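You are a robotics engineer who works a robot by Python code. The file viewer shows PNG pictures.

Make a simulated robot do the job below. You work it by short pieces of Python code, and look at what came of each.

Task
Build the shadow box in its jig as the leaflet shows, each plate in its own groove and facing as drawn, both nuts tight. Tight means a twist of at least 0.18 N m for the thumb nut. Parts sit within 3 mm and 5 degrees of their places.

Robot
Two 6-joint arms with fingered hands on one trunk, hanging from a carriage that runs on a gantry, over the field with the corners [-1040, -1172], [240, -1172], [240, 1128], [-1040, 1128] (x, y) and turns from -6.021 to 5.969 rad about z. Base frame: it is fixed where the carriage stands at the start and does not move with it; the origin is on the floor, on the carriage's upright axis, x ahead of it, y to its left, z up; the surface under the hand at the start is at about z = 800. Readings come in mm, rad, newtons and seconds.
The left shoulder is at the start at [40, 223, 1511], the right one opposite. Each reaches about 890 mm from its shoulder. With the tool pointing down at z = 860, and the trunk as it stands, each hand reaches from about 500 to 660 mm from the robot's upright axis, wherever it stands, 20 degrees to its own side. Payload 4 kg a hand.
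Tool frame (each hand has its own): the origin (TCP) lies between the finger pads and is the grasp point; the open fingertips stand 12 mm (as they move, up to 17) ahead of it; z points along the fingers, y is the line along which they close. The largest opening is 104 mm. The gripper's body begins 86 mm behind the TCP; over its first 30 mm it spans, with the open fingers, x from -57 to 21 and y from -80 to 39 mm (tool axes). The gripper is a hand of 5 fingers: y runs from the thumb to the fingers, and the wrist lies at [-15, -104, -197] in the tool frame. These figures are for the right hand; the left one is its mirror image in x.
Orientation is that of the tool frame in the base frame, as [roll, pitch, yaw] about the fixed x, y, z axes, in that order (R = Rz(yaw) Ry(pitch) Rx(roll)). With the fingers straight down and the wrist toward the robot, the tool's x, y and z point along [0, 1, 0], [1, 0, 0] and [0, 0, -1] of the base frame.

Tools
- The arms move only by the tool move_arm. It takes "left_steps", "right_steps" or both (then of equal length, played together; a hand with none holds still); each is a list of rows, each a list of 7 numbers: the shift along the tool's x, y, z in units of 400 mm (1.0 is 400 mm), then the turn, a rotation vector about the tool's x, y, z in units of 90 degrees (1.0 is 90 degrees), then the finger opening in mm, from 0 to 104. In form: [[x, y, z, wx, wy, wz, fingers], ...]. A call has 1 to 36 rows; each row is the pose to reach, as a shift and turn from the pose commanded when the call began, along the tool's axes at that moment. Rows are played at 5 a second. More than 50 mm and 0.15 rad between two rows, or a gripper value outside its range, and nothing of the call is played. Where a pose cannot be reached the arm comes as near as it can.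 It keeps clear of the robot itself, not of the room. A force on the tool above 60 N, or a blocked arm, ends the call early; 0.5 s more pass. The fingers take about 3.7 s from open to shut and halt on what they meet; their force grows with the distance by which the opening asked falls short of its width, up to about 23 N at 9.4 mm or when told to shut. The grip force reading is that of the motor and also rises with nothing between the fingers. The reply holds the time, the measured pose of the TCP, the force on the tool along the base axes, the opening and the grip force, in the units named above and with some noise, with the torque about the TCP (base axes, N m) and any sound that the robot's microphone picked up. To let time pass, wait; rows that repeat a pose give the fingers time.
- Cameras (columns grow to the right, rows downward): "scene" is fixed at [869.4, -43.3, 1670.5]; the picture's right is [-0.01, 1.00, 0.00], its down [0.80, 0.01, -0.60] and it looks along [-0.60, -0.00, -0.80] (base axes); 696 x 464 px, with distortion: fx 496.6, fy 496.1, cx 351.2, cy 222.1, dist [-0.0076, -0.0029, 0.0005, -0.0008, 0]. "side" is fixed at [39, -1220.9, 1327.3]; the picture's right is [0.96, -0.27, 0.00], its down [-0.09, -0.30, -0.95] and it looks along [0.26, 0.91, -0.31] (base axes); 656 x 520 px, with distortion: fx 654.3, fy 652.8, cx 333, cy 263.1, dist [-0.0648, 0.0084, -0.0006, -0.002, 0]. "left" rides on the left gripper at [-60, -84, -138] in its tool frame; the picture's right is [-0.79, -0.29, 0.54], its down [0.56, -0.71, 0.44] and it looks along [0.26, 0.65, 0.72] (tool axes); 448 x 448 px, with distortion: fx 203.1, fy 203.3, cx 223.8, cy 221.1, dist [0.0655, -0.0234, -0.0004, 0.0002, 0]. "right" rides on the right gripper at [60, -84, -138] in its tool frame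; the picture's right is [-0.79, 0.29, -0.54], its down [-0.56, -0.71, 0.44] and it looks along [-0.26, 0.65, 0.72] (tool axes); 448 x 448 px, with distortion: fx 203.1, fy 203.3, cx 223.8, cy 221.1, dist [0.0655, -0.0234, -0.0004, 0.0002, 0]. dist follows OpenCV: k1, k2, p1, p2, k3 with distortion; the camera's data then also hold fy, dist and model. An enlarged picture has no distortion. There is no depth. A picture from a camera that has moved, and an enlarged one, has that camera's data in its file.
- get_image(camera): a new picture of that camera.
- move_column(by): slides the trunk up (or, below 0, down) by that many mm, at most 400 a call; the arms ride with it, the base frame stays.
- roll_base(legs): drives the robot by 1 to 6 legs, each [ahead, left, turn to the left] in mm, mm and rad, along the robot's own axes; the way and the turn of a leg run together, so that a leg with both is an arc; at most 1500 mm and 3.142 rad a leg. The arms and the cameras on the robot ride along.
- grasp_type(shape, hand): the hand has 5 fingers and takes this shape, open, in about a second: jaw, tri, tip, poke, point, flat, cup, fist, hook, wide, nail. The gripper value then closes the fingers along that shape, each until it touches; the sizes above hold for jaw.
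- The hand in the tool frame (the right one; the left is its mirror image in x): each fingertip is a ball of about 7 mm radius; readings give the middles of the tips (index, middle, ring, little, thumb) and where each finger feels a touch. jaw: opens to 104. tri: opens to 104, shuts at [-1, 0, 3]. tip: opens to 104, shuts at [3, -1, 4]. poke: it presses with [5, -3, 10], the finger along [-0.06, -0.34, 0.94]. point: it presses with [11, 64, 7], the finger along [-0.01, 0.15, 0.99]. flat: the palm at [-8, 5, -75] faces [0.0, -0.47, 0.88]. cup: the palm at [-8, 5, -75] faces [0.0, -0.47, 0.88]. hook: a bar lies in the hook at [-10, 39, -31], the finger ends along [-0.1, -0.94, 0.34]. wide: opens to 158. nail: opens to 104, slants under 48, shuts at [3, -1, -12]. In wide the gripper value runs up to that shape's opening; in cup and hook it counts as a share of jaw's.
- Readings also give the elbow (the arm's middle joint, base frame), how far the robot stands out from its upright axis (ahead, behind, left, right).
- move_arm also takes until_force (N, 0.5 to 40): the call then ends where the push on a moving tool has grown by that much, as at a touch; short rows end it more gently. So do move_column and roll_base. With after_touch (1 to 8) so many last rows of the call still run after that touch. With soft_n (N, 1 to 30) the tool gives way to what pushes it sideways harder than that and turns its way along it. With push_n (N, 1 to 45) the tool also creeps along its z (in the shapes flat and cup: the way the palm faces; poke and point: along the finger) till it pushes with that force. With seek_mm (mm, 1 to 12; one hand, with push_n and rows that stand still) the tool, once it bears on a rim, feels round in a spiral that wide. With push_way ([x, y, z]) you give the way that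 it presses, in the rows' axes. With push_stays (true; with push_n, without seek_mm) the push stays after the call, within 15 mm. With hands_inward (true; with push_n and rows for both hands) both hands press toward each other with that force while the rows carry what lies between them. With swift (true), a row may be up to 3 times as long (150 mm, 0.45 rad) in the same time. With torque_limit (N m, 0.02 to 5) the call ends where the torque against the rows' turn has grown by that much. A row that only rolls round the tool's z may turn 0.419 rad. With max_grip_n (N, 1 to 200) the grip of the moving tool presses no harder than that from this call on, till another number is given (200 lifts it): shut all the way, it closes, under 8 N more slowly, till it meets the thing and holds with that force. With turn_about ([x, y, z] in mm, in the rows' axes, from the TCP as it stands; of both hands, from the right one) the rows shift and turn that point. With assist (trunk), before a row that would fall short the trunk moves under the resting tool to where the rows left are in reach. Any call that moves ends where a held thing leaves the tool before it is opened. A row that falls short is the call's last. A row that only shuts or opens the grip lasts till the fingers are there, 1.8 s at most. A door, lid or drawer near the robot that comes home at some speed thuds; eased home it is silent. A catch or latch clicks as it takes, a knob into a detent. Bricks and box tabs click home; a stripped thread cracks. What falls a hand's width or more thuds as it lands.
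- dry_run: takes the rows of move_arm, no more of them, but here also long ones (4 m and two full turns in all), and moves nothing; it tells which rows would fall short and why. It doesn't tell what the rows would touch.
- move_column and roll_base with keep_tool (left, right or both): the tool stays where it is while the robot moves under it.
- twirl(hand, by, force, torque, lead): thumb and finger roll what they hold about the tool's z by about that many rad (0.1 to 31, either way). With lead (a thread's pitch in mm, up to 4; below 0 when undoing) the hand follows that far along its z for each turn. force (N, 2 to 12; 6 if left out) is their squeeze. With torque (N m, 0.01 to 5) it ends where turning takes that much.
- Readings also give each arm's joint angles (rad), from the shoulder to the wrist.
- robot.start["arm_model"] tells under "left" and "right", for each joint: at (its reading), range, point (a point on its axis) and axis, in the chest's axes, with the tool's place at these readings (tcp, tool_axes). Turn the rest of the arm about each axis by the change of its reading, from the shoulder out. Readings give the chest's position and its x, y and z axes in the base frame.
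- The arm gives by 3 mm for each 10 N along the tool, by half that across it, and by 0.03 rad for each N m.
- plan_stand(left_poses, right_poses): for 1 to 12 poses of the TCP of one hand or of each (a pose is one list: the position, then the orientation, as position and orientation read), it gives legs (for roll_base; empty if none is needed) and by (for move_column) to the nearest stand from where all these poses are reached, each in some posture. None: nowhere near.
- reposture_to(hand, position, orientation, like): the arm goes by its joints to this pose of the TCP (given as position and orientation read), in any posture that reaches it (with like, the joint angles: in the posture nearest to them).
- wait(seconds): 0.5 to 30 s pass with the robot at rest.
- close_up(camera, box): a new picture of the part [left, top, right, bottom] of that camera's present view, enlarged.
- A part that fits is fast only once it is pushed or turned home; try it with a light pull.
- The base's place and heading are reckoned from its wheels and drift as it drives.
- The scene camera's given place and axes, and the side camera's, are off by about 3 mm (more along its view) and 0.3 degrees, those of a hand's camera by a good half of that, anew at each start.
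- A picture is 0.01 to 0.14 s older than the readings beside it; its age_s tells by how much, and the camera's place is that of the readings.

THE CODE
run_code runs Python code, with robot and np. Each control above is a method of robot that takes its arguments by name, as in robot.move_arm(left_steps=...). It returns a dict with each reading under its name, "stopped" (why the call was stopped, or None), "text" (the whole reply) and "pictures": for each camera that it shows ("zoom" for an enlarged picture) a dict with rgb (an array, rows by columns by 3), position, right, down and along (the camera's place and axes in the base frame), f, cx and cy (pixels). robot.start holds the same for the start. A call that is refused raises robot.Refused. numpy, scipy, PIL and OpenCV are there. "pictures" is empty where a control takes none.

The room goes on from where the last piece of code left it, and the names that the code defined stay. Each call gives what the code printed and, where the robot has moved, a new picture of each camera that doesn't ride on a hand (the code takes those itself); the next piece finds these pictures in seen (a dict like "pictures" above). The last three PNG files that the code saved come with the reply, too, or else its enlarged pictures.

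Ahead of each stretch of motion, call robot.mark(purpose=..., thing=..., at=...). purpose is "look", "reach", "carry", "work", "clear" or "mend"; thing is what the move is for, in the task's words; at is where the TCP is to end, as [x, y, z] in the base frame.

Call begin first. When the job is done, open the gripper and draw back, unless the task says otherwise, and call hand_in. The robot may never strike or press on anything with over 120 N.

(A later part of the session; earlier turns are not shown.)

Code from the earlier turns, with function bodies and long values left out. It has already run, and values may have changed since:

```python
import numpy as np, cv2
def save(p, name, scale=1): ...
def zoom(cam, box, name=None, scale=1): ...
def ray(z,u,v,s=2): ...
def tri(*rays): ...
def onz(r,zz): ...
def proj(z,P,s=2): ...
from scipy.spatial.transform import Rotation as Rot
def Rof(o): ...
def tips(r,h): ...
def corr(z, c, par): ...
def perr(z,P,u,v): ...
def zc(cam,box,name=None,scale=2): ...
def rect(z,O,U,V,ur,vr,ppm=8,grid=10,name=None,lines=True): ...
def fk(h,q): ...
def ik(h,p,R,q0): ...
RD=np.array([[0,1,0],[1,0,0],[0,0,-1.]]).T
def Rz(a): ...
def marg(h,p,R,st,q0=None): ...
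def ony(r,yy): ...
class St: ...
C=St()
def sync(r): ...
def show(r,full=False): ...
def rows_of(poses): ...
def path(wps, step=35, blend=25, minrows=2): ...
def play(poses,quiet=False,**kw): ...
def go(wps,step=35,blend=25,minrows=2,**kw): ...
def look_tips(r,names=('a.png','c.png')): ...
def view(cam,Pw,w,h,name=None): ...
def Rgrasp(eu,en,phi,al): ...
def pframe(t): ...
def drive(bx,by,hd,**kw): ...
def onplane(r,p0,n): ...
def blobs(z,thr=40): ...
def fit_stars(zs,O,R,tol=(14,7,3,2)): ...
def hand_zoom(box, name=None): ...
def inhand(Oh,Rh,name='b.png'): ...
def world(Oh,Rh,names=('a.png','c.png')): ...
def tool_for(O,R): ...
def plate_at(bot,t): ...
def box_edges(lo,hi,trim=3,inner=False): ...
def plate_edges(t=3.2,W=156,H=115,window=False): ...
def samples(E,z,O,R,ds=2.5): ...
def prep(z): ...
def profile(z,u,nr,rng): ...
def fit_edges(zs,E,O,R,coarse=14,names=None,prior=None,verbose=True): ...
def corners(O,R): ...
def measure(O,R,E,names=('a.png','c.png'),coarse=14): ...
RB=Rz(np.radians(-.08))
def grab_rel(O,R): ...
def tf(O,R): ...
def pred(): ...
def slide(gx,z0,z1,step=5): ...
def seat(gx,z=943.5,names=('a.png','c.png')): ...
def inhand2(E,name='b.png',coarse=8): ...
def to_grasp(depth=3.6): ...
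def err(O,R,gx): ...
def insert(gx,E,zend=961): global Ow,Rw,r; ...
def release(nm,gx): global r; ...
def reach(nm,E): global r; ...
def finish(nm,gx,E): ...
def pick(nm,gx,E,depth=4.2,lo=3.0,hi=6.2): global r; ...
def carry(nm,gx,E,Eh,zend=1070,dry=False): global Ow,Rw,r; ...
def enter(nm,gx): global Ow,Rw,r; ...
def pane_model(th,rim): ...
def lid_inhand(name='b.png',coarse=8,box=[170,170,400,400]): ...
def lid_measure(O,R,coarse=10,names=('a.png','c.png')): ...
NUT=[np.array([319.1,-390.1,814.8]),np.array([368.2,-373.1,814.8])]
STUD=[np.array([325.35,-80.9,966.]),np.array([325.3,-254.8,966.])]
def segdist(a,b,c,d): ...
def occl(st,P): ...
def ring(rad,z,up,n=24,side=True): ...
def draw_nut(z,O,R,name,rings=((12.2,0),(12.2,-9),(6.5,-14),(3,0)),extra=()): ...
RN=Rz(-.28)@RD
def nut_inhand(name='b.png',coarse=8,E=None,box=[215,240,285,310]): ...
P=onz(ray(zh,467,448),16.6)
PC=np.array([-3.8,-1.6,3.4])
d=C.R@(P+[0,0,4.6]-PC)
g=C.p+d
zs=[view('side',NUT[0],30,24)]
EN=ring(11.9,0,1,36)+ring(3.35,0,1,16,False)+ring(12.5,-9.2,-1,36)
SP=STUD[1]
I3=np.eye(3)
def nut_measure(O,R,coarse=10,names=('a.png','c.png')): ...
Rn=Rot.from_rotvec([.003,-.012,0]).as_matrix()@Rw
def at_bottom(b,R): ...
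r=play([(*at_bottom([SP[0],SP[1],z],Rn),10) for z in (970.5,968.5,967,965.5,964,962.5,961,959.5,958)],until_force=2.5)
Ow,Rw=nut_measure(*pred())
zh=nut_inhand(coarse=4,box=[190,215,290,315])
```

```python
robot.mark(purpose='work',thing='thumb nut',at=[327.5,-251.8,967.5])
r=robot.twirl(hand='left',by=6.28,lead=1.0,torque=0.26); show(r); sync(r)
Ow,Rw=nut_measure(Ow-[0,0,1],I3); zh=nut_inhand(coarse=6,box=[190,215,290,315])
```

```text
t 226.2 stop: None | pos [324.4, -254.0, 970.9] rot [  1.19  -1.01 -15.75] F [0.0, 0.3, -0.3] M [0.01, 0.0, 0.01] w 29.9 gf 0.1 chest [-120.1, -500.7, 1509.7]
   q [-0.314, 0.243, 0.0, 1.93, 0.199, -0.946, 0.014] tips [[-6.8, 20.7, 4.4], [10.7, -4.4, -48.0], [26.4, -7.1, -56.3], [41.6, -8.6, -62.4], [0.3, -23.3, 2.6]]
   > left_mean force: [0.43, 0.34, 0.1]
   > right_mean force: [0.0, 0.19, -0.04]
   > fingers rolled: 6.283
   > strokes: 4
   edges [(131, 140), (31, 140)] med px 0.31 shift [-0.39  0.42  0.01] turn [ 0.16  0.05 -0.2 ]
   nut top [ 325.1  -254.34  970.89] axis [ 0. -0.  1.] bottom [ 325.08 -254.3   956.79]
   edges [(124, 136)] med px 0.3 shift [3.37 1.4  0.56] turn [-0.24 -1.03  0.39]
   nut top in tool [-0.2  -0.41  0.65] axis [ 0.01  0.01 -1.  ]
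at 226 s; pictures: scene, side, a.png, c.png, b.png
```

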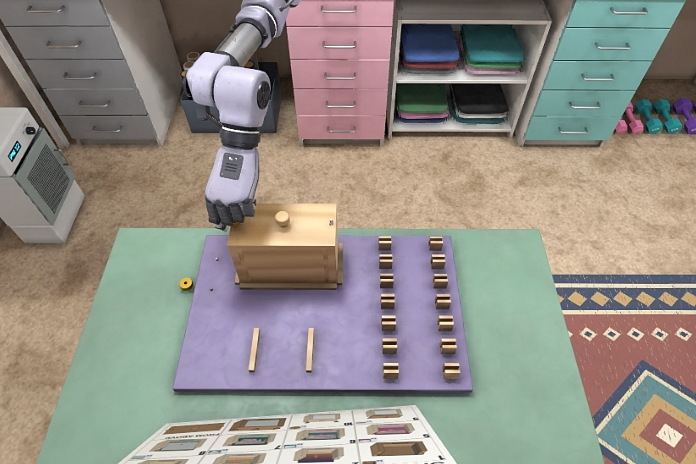

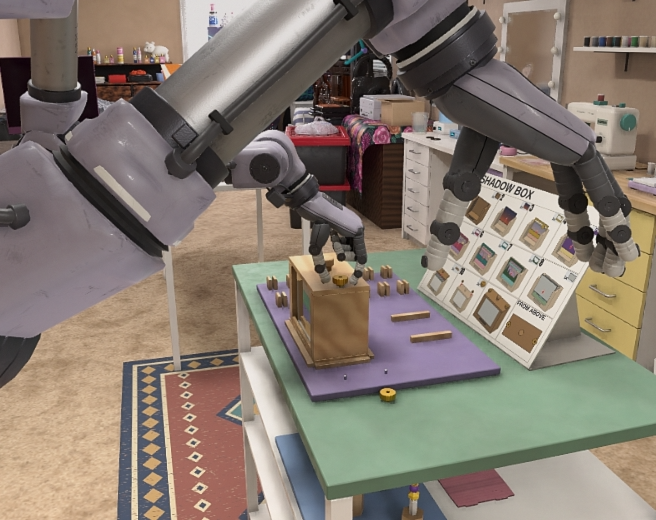

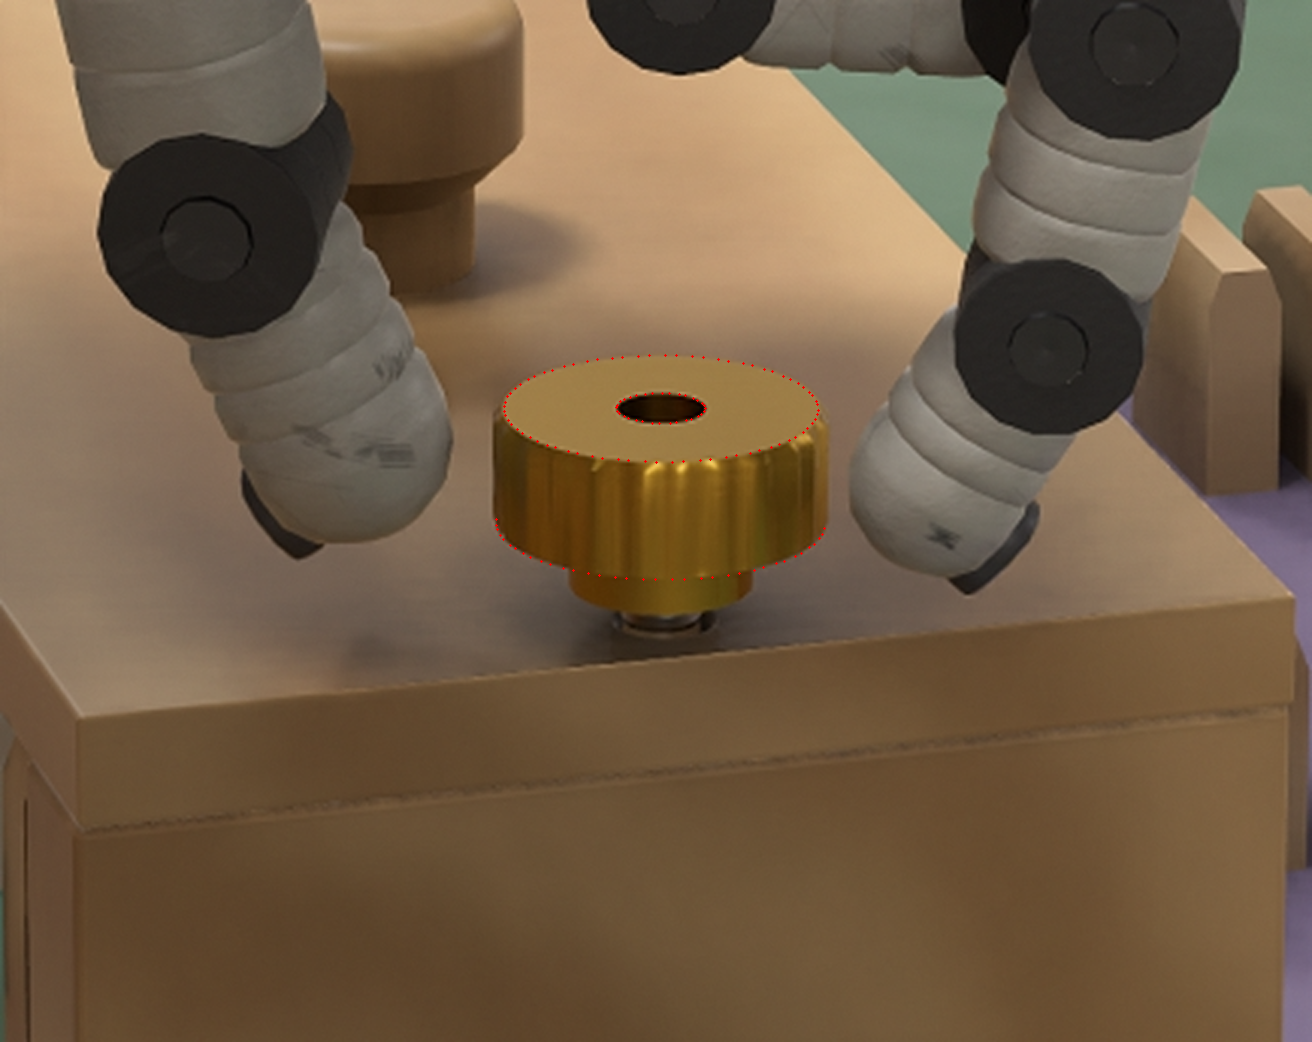

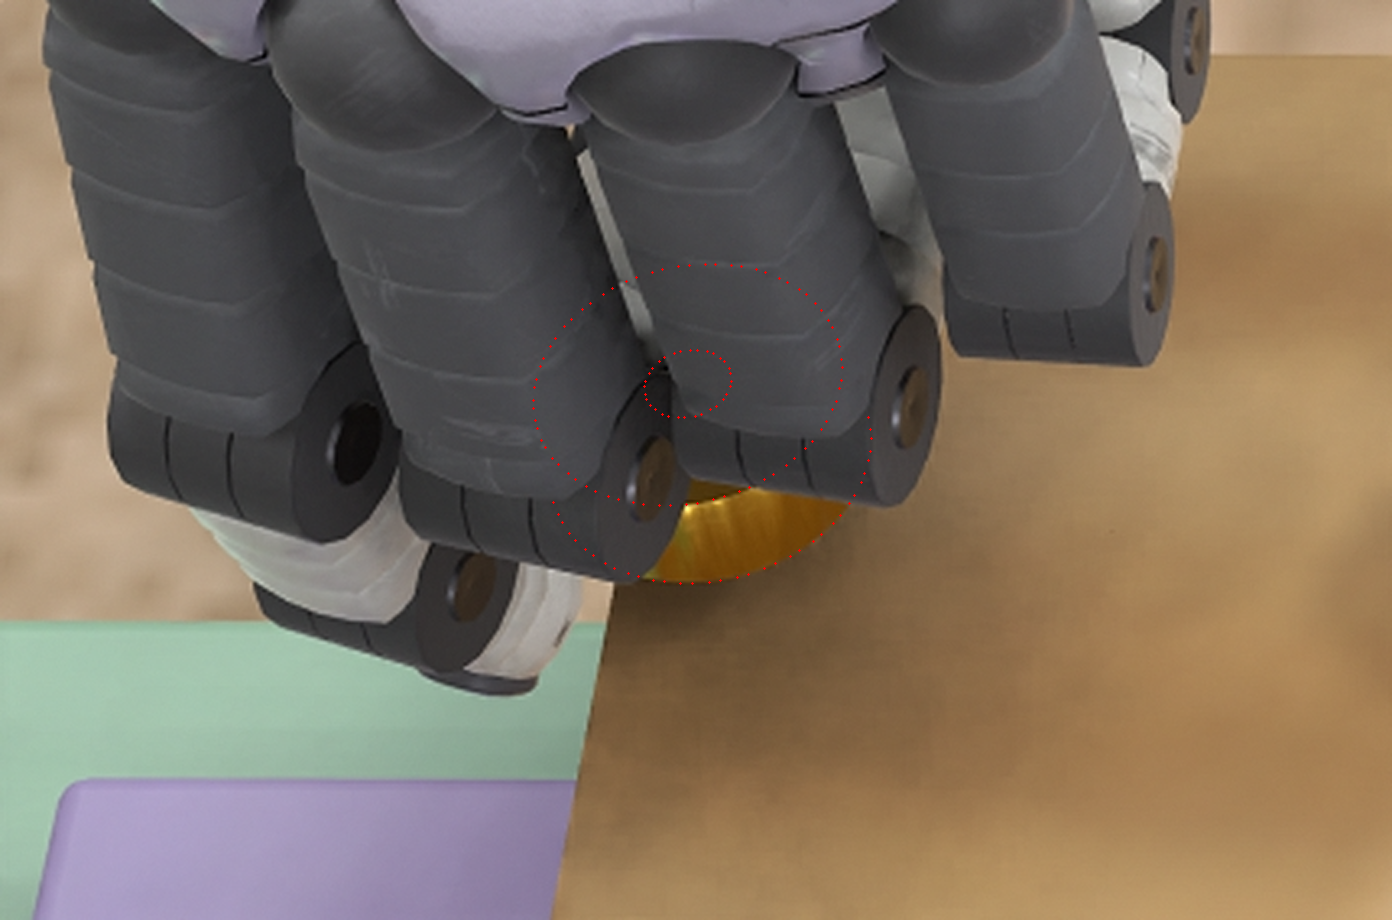

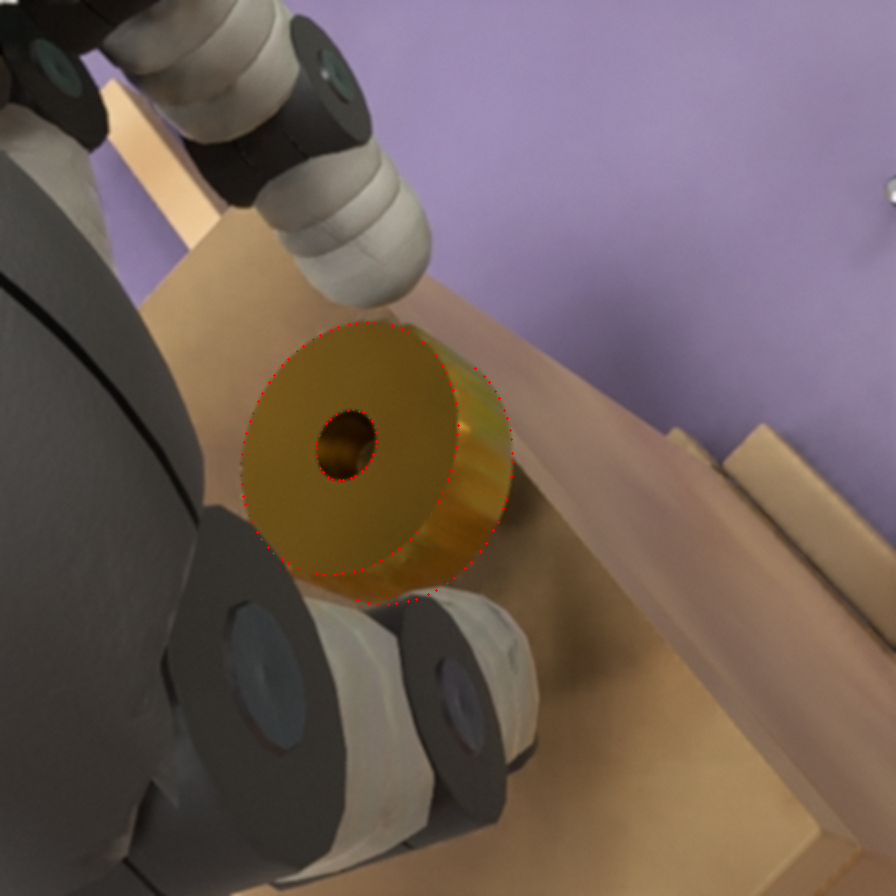

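```python
r=robot.twirl(hand='left',by=27,lead=1.0,torque=0.26); show(r); sync(r)
Ow,Rw=nut_measure(Ow-[0,0,3.3],I3); zh=nut_inhand(coarse=8,box=[190,215,290,315])
```

```text
t 285.1 stop: None | pos [323.5, -254.7, 969.0] rot [   1.85   -0.94 -115.99] F [0.3, 0.5, -0.4] M [-0.03, -0.02, -0.01] w 29.0 gf 0.0 chest [-120.1, -500.7, 1509.7]
   q [0.12, 0.41, 0.0, 1.55, 1.038, -1.785, -1.737] tips [[-6.8, 20.7, 4.4], [10.7, -4.4, -48.0], [26.4, -7.1, -56.3], [42.3, -9.7, -62.4], [0.3, -23.3, 2.6]]
   > left_mean force: [-0.25, 0.04, -0.41]
   > right_mean force: [0.15, -0.07, 0.04]
   > fingers rolled: 17.453
   > strokes: 7
   edges [(94, 140), (123, 140)] med px 0.27 shift [-0.35 -0.05  0.54] turn [ 0.04  0.71 -0.63]
   nut top [ 324.75 -254.39  968.13] axis [ 0.01 -0.    1.  ] bottom [ 324.58 -254.38  954.03]
   edges [(116, 138)] med px 0.24 shift [-0.78 -1.57  0.38] turn [-2.04 -0.13  1.33]
   nut top in tool [-0.98 -1.98  1.03] axis [ 0.02 -0.03 -1.  ]
at 285 s; pictures: scene, side, a.png, c.png, b.png
```

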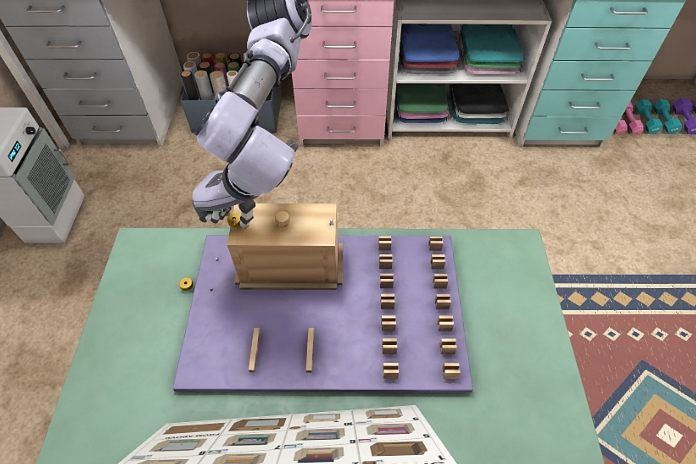

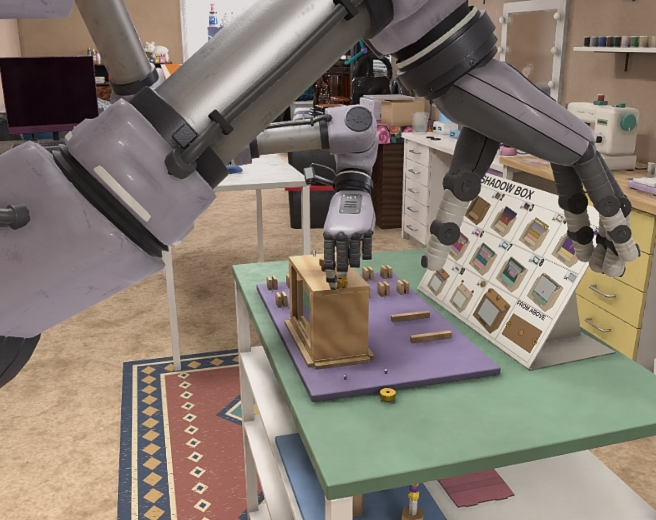

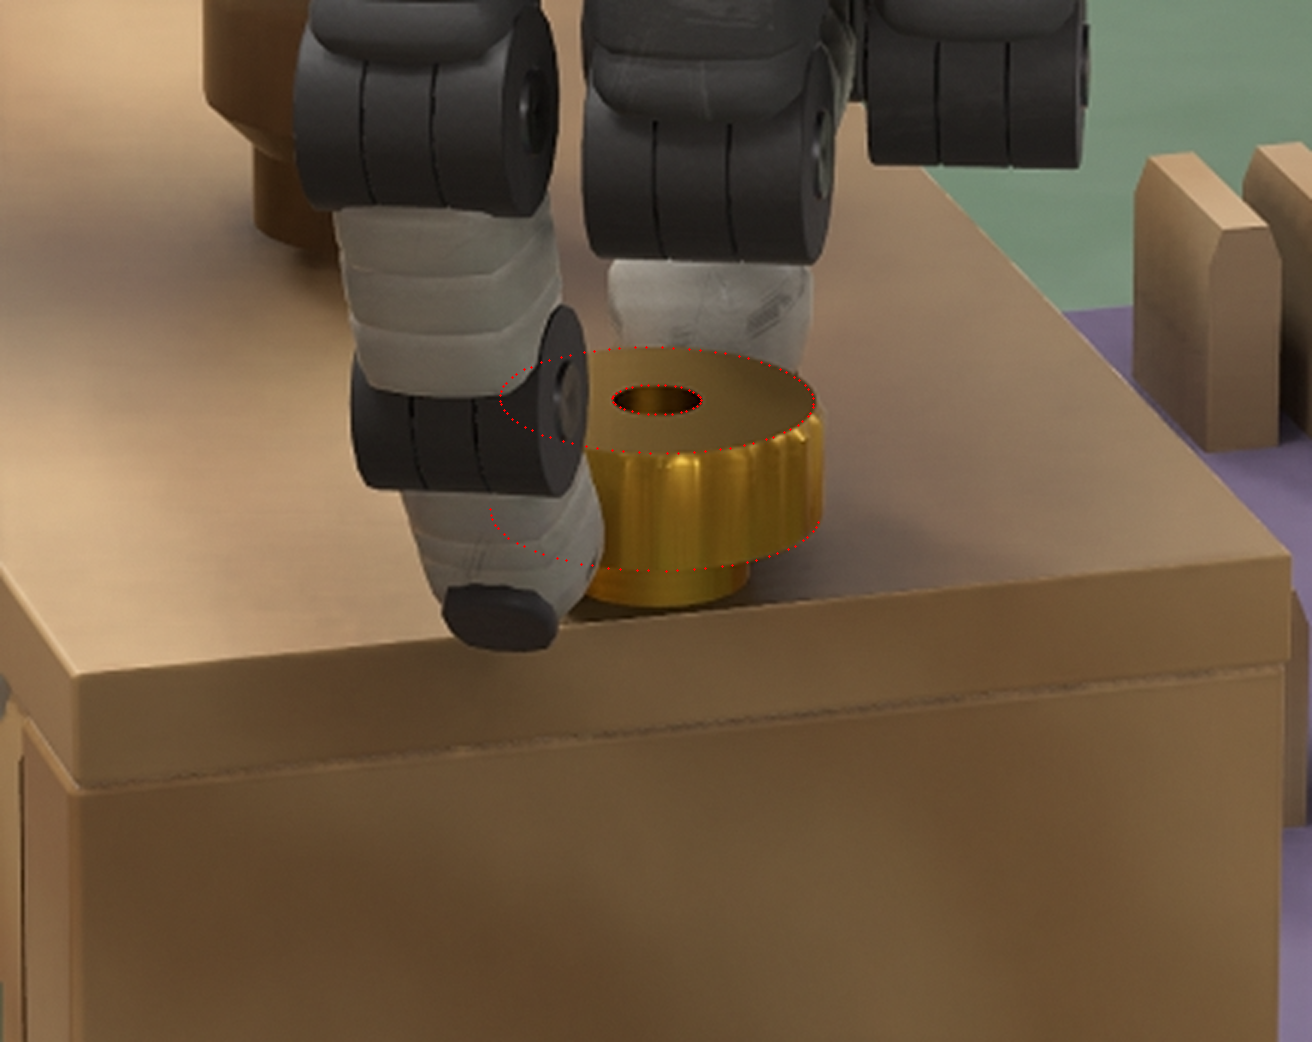

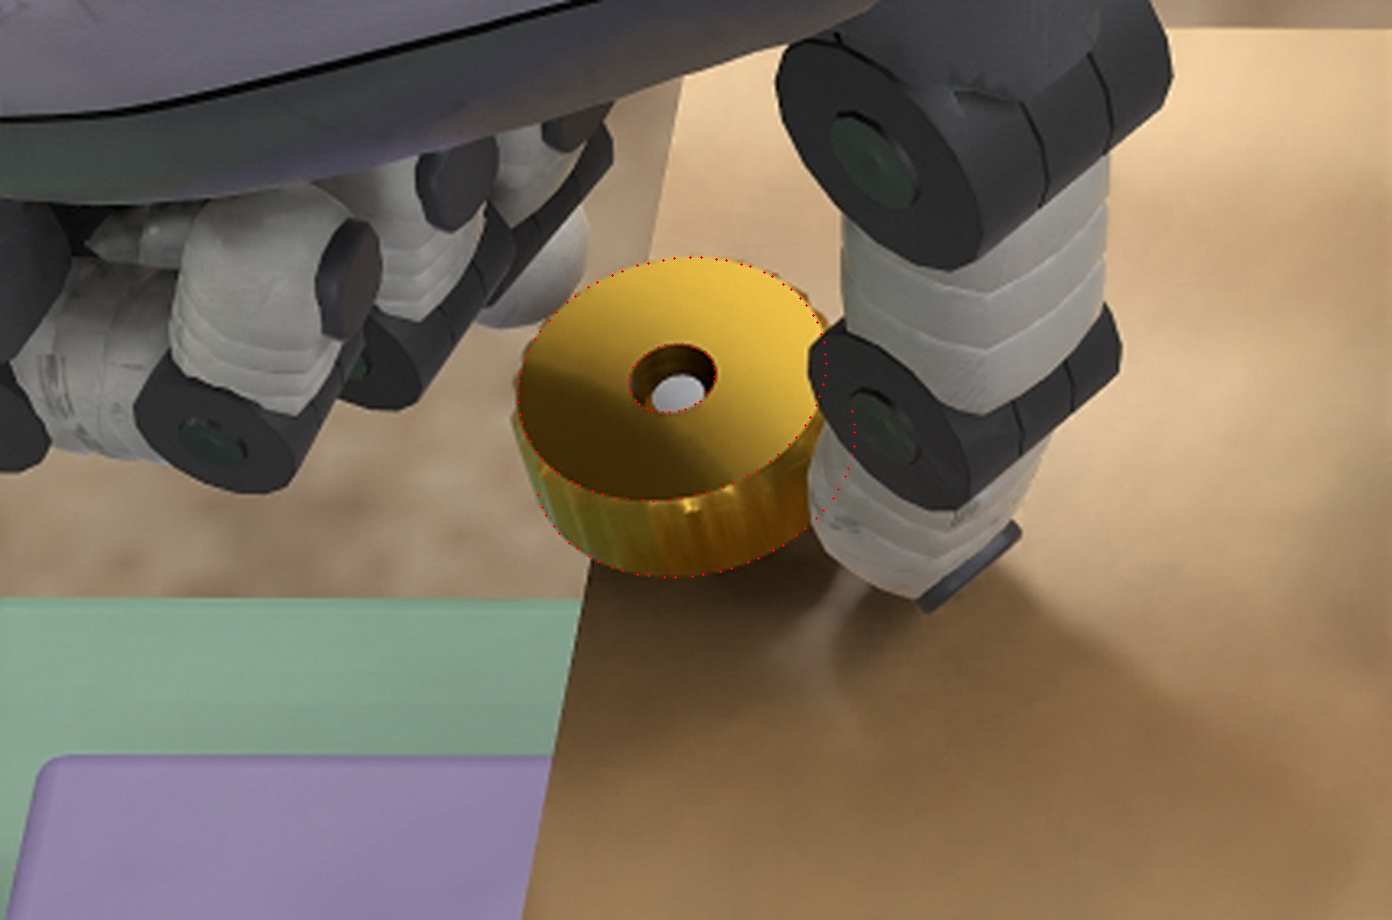

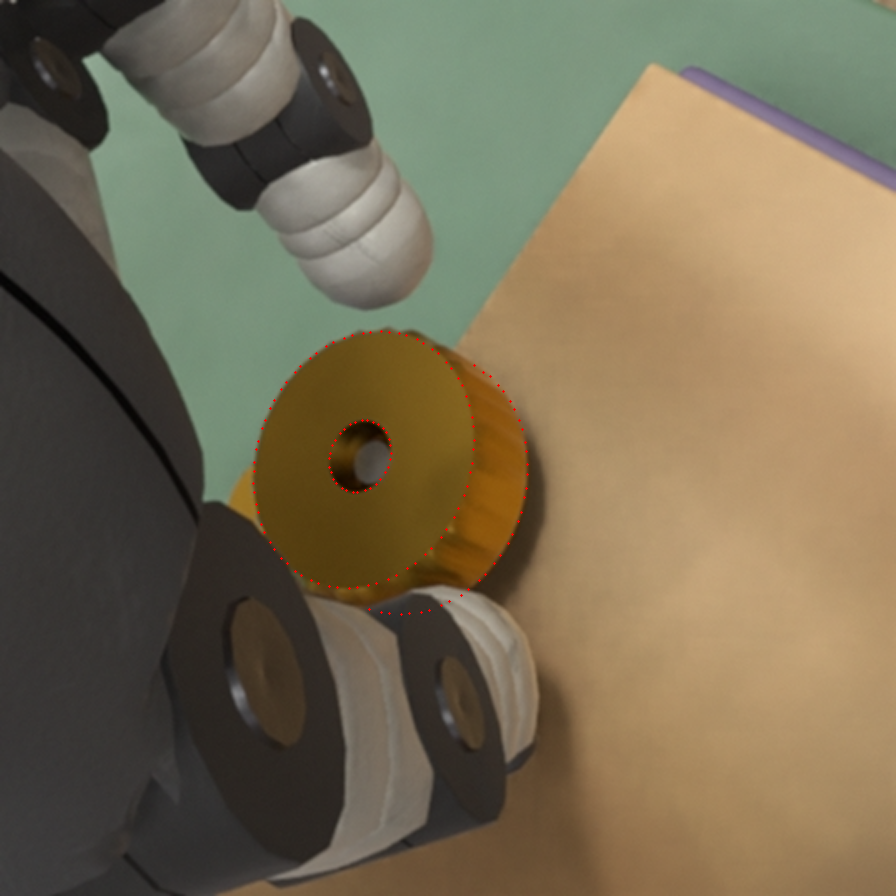

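```python
r=robot.twirl(hand='left',by=9,lead=1.0,torque=0.26); show(r); sync(r)
Ow,Rw=nut_measure(Ow-[0,0,.7],I3,coarse=6); zh=nut_inhand(coarse=8,box=[190,215,290,315])
```

```text
t 331.7 stop: the grip shut on nothing | pos [324.6, -243.3, 976.0] rot [ 1.01 -2.07 11.34] F [-0.2, 1.2, 7.9] M [-0.02, -0.01, 0.01] w 10.8 gf 5.5 chest [-119.8, -500.3, 1509.8]
   q [-0.307, 0.094, 0.0, 1.894, -0.244, -0.977, 0.525] tips [[-6.8, 18.7, 6.0], [9.9, -4.2, -47.1], [26.4, -7.1, -56.3], [42.3, -9.7, -62.4], [0.3, 0.1, 0.1]]
   > left_mean force: [2.56, 2.67, 1.77]
   > left_touch: [-, -, -, -, [-3.1, -1.8, 9.5]]
   > right_mean force: [-0.06, -0.15, -0.47]
   > fingers rolled: 6.685
   > strokes: 5
   edges [(126, 138), (26, 140)] med px 0.29 shift [ 0.36  0.57 -0.29] turn [ 0.07 -0.19 -0.41]
   nut top [ 325.12 -253.81  967.14] axis [-0. -0.  1.] bottom [ 325.16 -253.8   953.04]
   edges [(24, 136)] med px 0.3 shift [ 0.   -0.57  3.2 ] turn [-0.67 -0.23  5.2 ]
   nut top in tool [-0.97 -2.55  4.22] axis [ 0.02 -0.04 -1.  ]
at 332 s; pictures: scene, side, a.png, c.png, b.png
```

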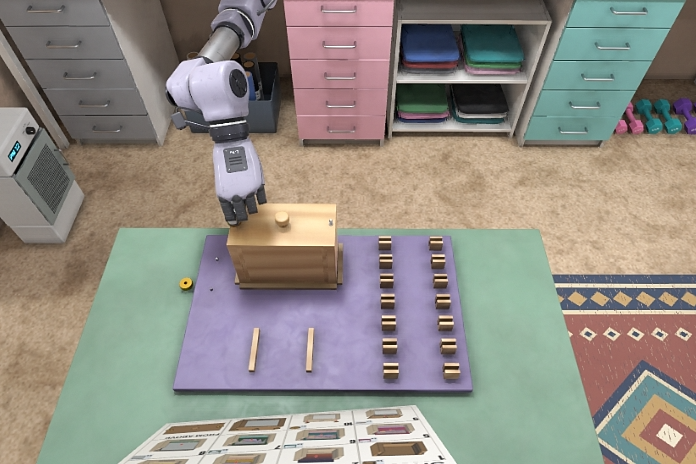

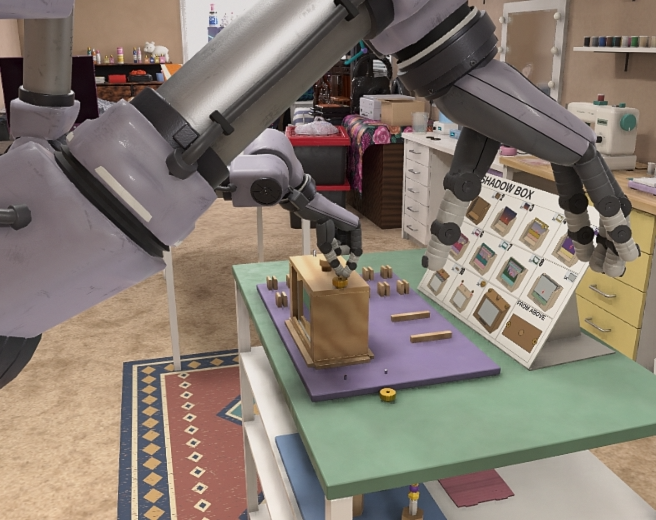

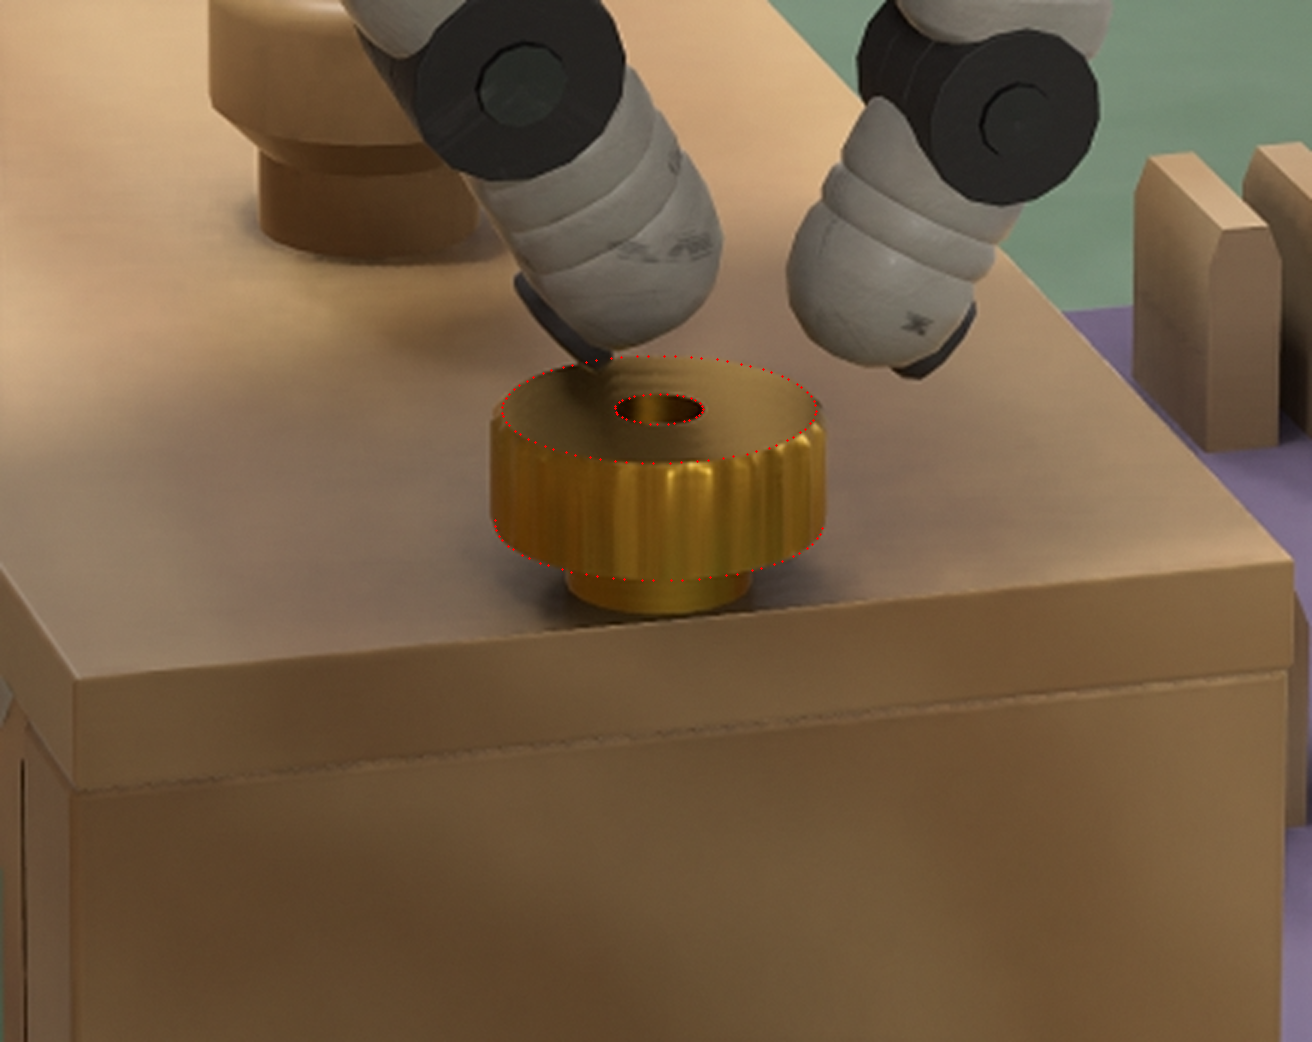

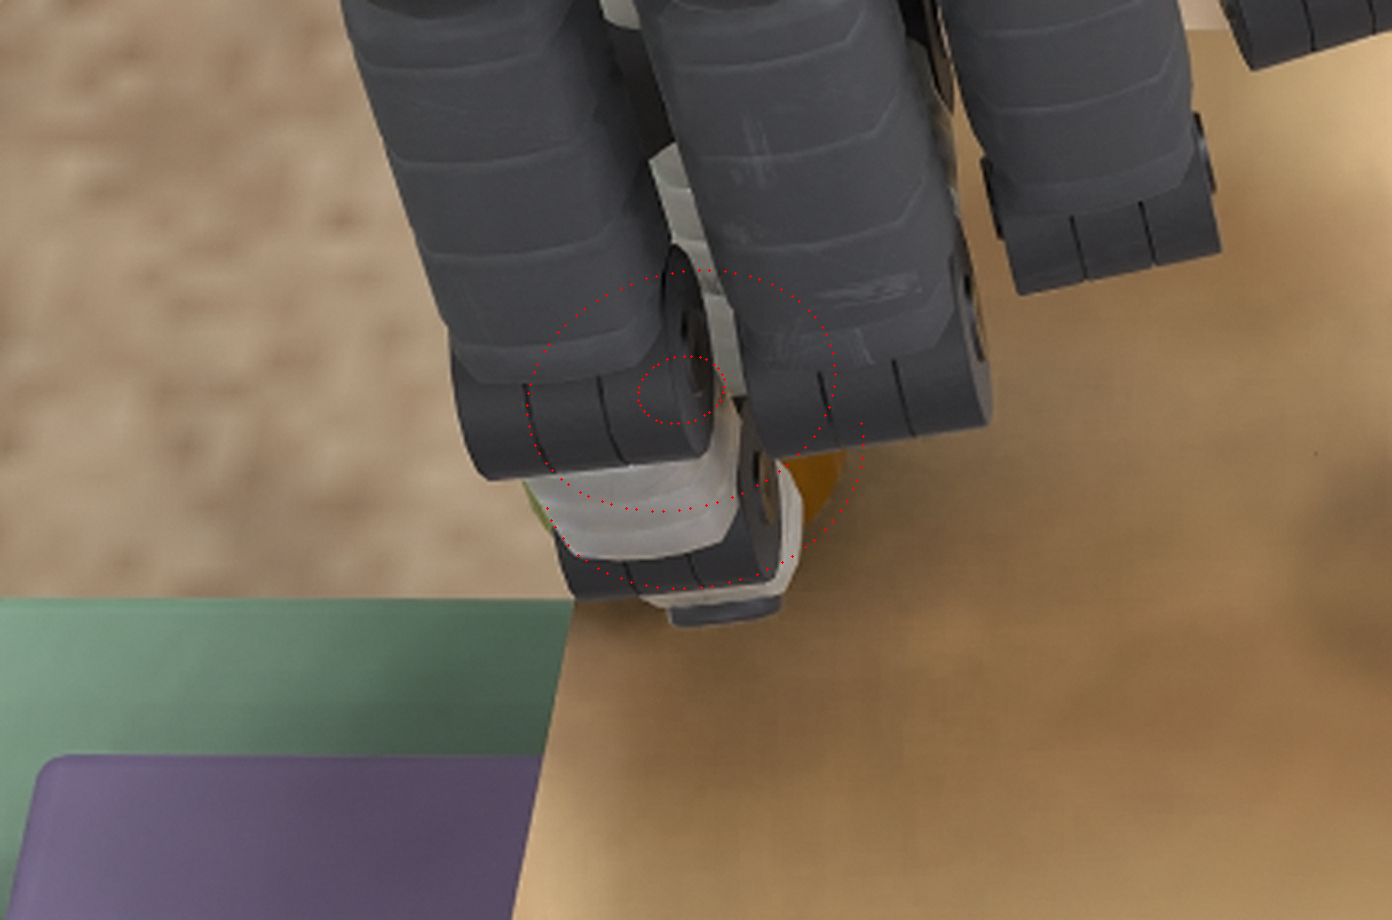

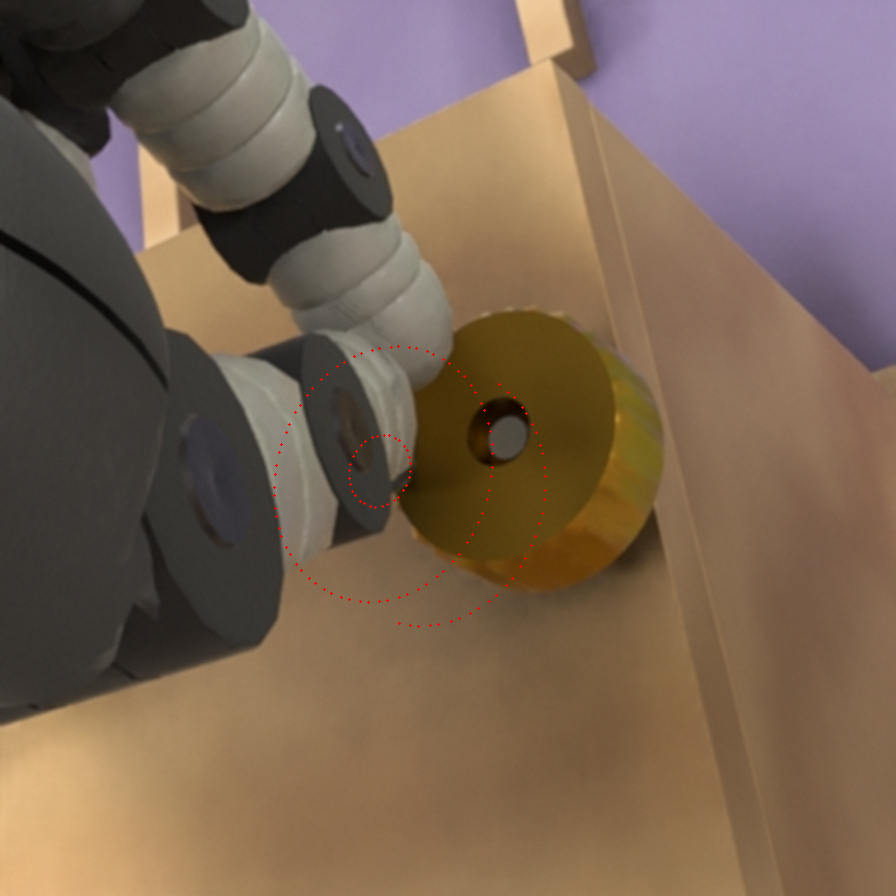

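```python
print(r['text'][-700:])
N1=np.array([325.0,-254.3,967.35])
robot.mark(purpose='mend',thing='thumb nut',at=[326.8,-255.2,967.0])
RT=Rz(.2)@RD; PT=np.array([1.0,-1.6,-0.6])
g=N1-RT@PT
r=play([(C.p+[0,0,4],C.R,20),(C.p*.6+.4*g+[0,0,14],RT,30),(g+[0,0,23],RT,30)])
r=robot.grasp_type(shape='tri',hand='left'); show(r); C.g=104
Ol,Rl=lid_measure(np.array([325.3,-167.6,953.3]),RB,coarse=5,names=(None,'c.png'))
Ow,Rw=nut_measure(N1,I3,coarse=5,names=('a.png',None))
C.Oc=C.R.T@(N1-C.p); C.Rc=C.R.T.copy(); print(C.Oc); zh=nut_inhand(coarse=10,box=[190,215,290,315])
```

```text
2, 1.1, 0.3]
right_mean force: [-0.06, -0.15, -0.47]
right_moment: [0.01, 0.03, -0.01]
right_width: 103.6
right_grip_force: 0.1
right_shape: jaw
right_fingertips: [[11.0, 58.1, 2.8], [-9.8, 58.8, 4.3], [-31.2, 59.5, -0.2], [-55.6, 54.6, -18.6], [0.0, -59.0, 1.9]]
right_joint angles: [0.185, 0.483, 0.0, 2.155, -2.71, 1.634, -2.882]
right_elbow: [-73.5, -901.4, 1216.0]
trunk travel left (down, up): [-684.0, 116.0]
robot x, y, heading: [-124.3, -503.8, -0.204]
stands out: [540.0, 94.0, 405.0, 454.0]
chest position: [-119.8, -500.3, 1509.8]
chest axes: [[0.9799, -0.1995, 0.0004], [0.1995, 0.9799, 0.0006], [-0.0005, -0.0006, 1.0]]
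fingers rolled: 6.685
strokes: 5
stopped: the grip shut on nothing
t 333.2 stop: None | pos [323.8, -256.2, 987.1] rot [ 0.    0.55 11.47] F [-0.7, -0.4, 0.0] M [-0.03, -0.02, -0.01] w 32.4 gf 0.0 chest [-120.2, -500.6, 1509.7]
   q [-0.274, 0.073, 0.0, 1.929, -0.215, -1.077, 0.487] tips [[-7.5, 21.4, 3.6], [9.9, -4.2, -47.1], [26.4, -7.1, -56.3], [42.3, -9.7, -62.4], [0.4, -24.0, 2.8]]
   > left joints allow a turn about the tool's z of: [2.443, -1.92]
   cmd [ 326.77 -254.96  989.75]
t 334.1 stop: None | pos [323.8, -256.1, 986.9] rot [ 0.    0.55 11.47] F [-0.5, -0.4, 0.3] M [0.0, 0.0, -0.01] w 97.2 gf 0.1 chest [-120.1, -500.7, 1509.7]
   q [-0.276, 0.073, 0.0, 1.929, -0.213, -1.077, 0.487] tips [[-11.3, 58.0, 3.5], [9.9, 54.3, 3.3], [26.4, -7.1, -56.3], [42.3, -9.7, -62.4], [0.1, -57.7, 1.7]]
   edges [(254, 330), (278, 330)] med px 0.34 shift [ 0.35 -0.74  0.09] turn [-0.03 -0.2  -0.27]
   lid [ 325.65 -168.34  953.39] rot [-0.03 -0.2  -0.35] holes (underside) [[326.21, -81.35, 945.05], [325.14, -255.35, 945.13]]
   edges [(132, 140), (53, 140)] med px 0.3 shift [-0.21 -0.62  0.41] turn [ 0.14 -0.07 -1.12]
   nut top [ 324.79 -254.92  967.76] axis [-0. -0.  1.] bottom [ 324.81 -254.88  953.66]
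[ 1.  -1.6 22.4]
   edges [(120, 136)] med px 0.27 shift [-0.98  0.78 -3.41] turn [-1.11  0.1   0.41]
   nut top in tool [ 0.02 -0.82 18.99] axis [-0.   -0.02 -1.  ]
at 334 s; pictures: scene, side, c.png, a.png, b.png
```

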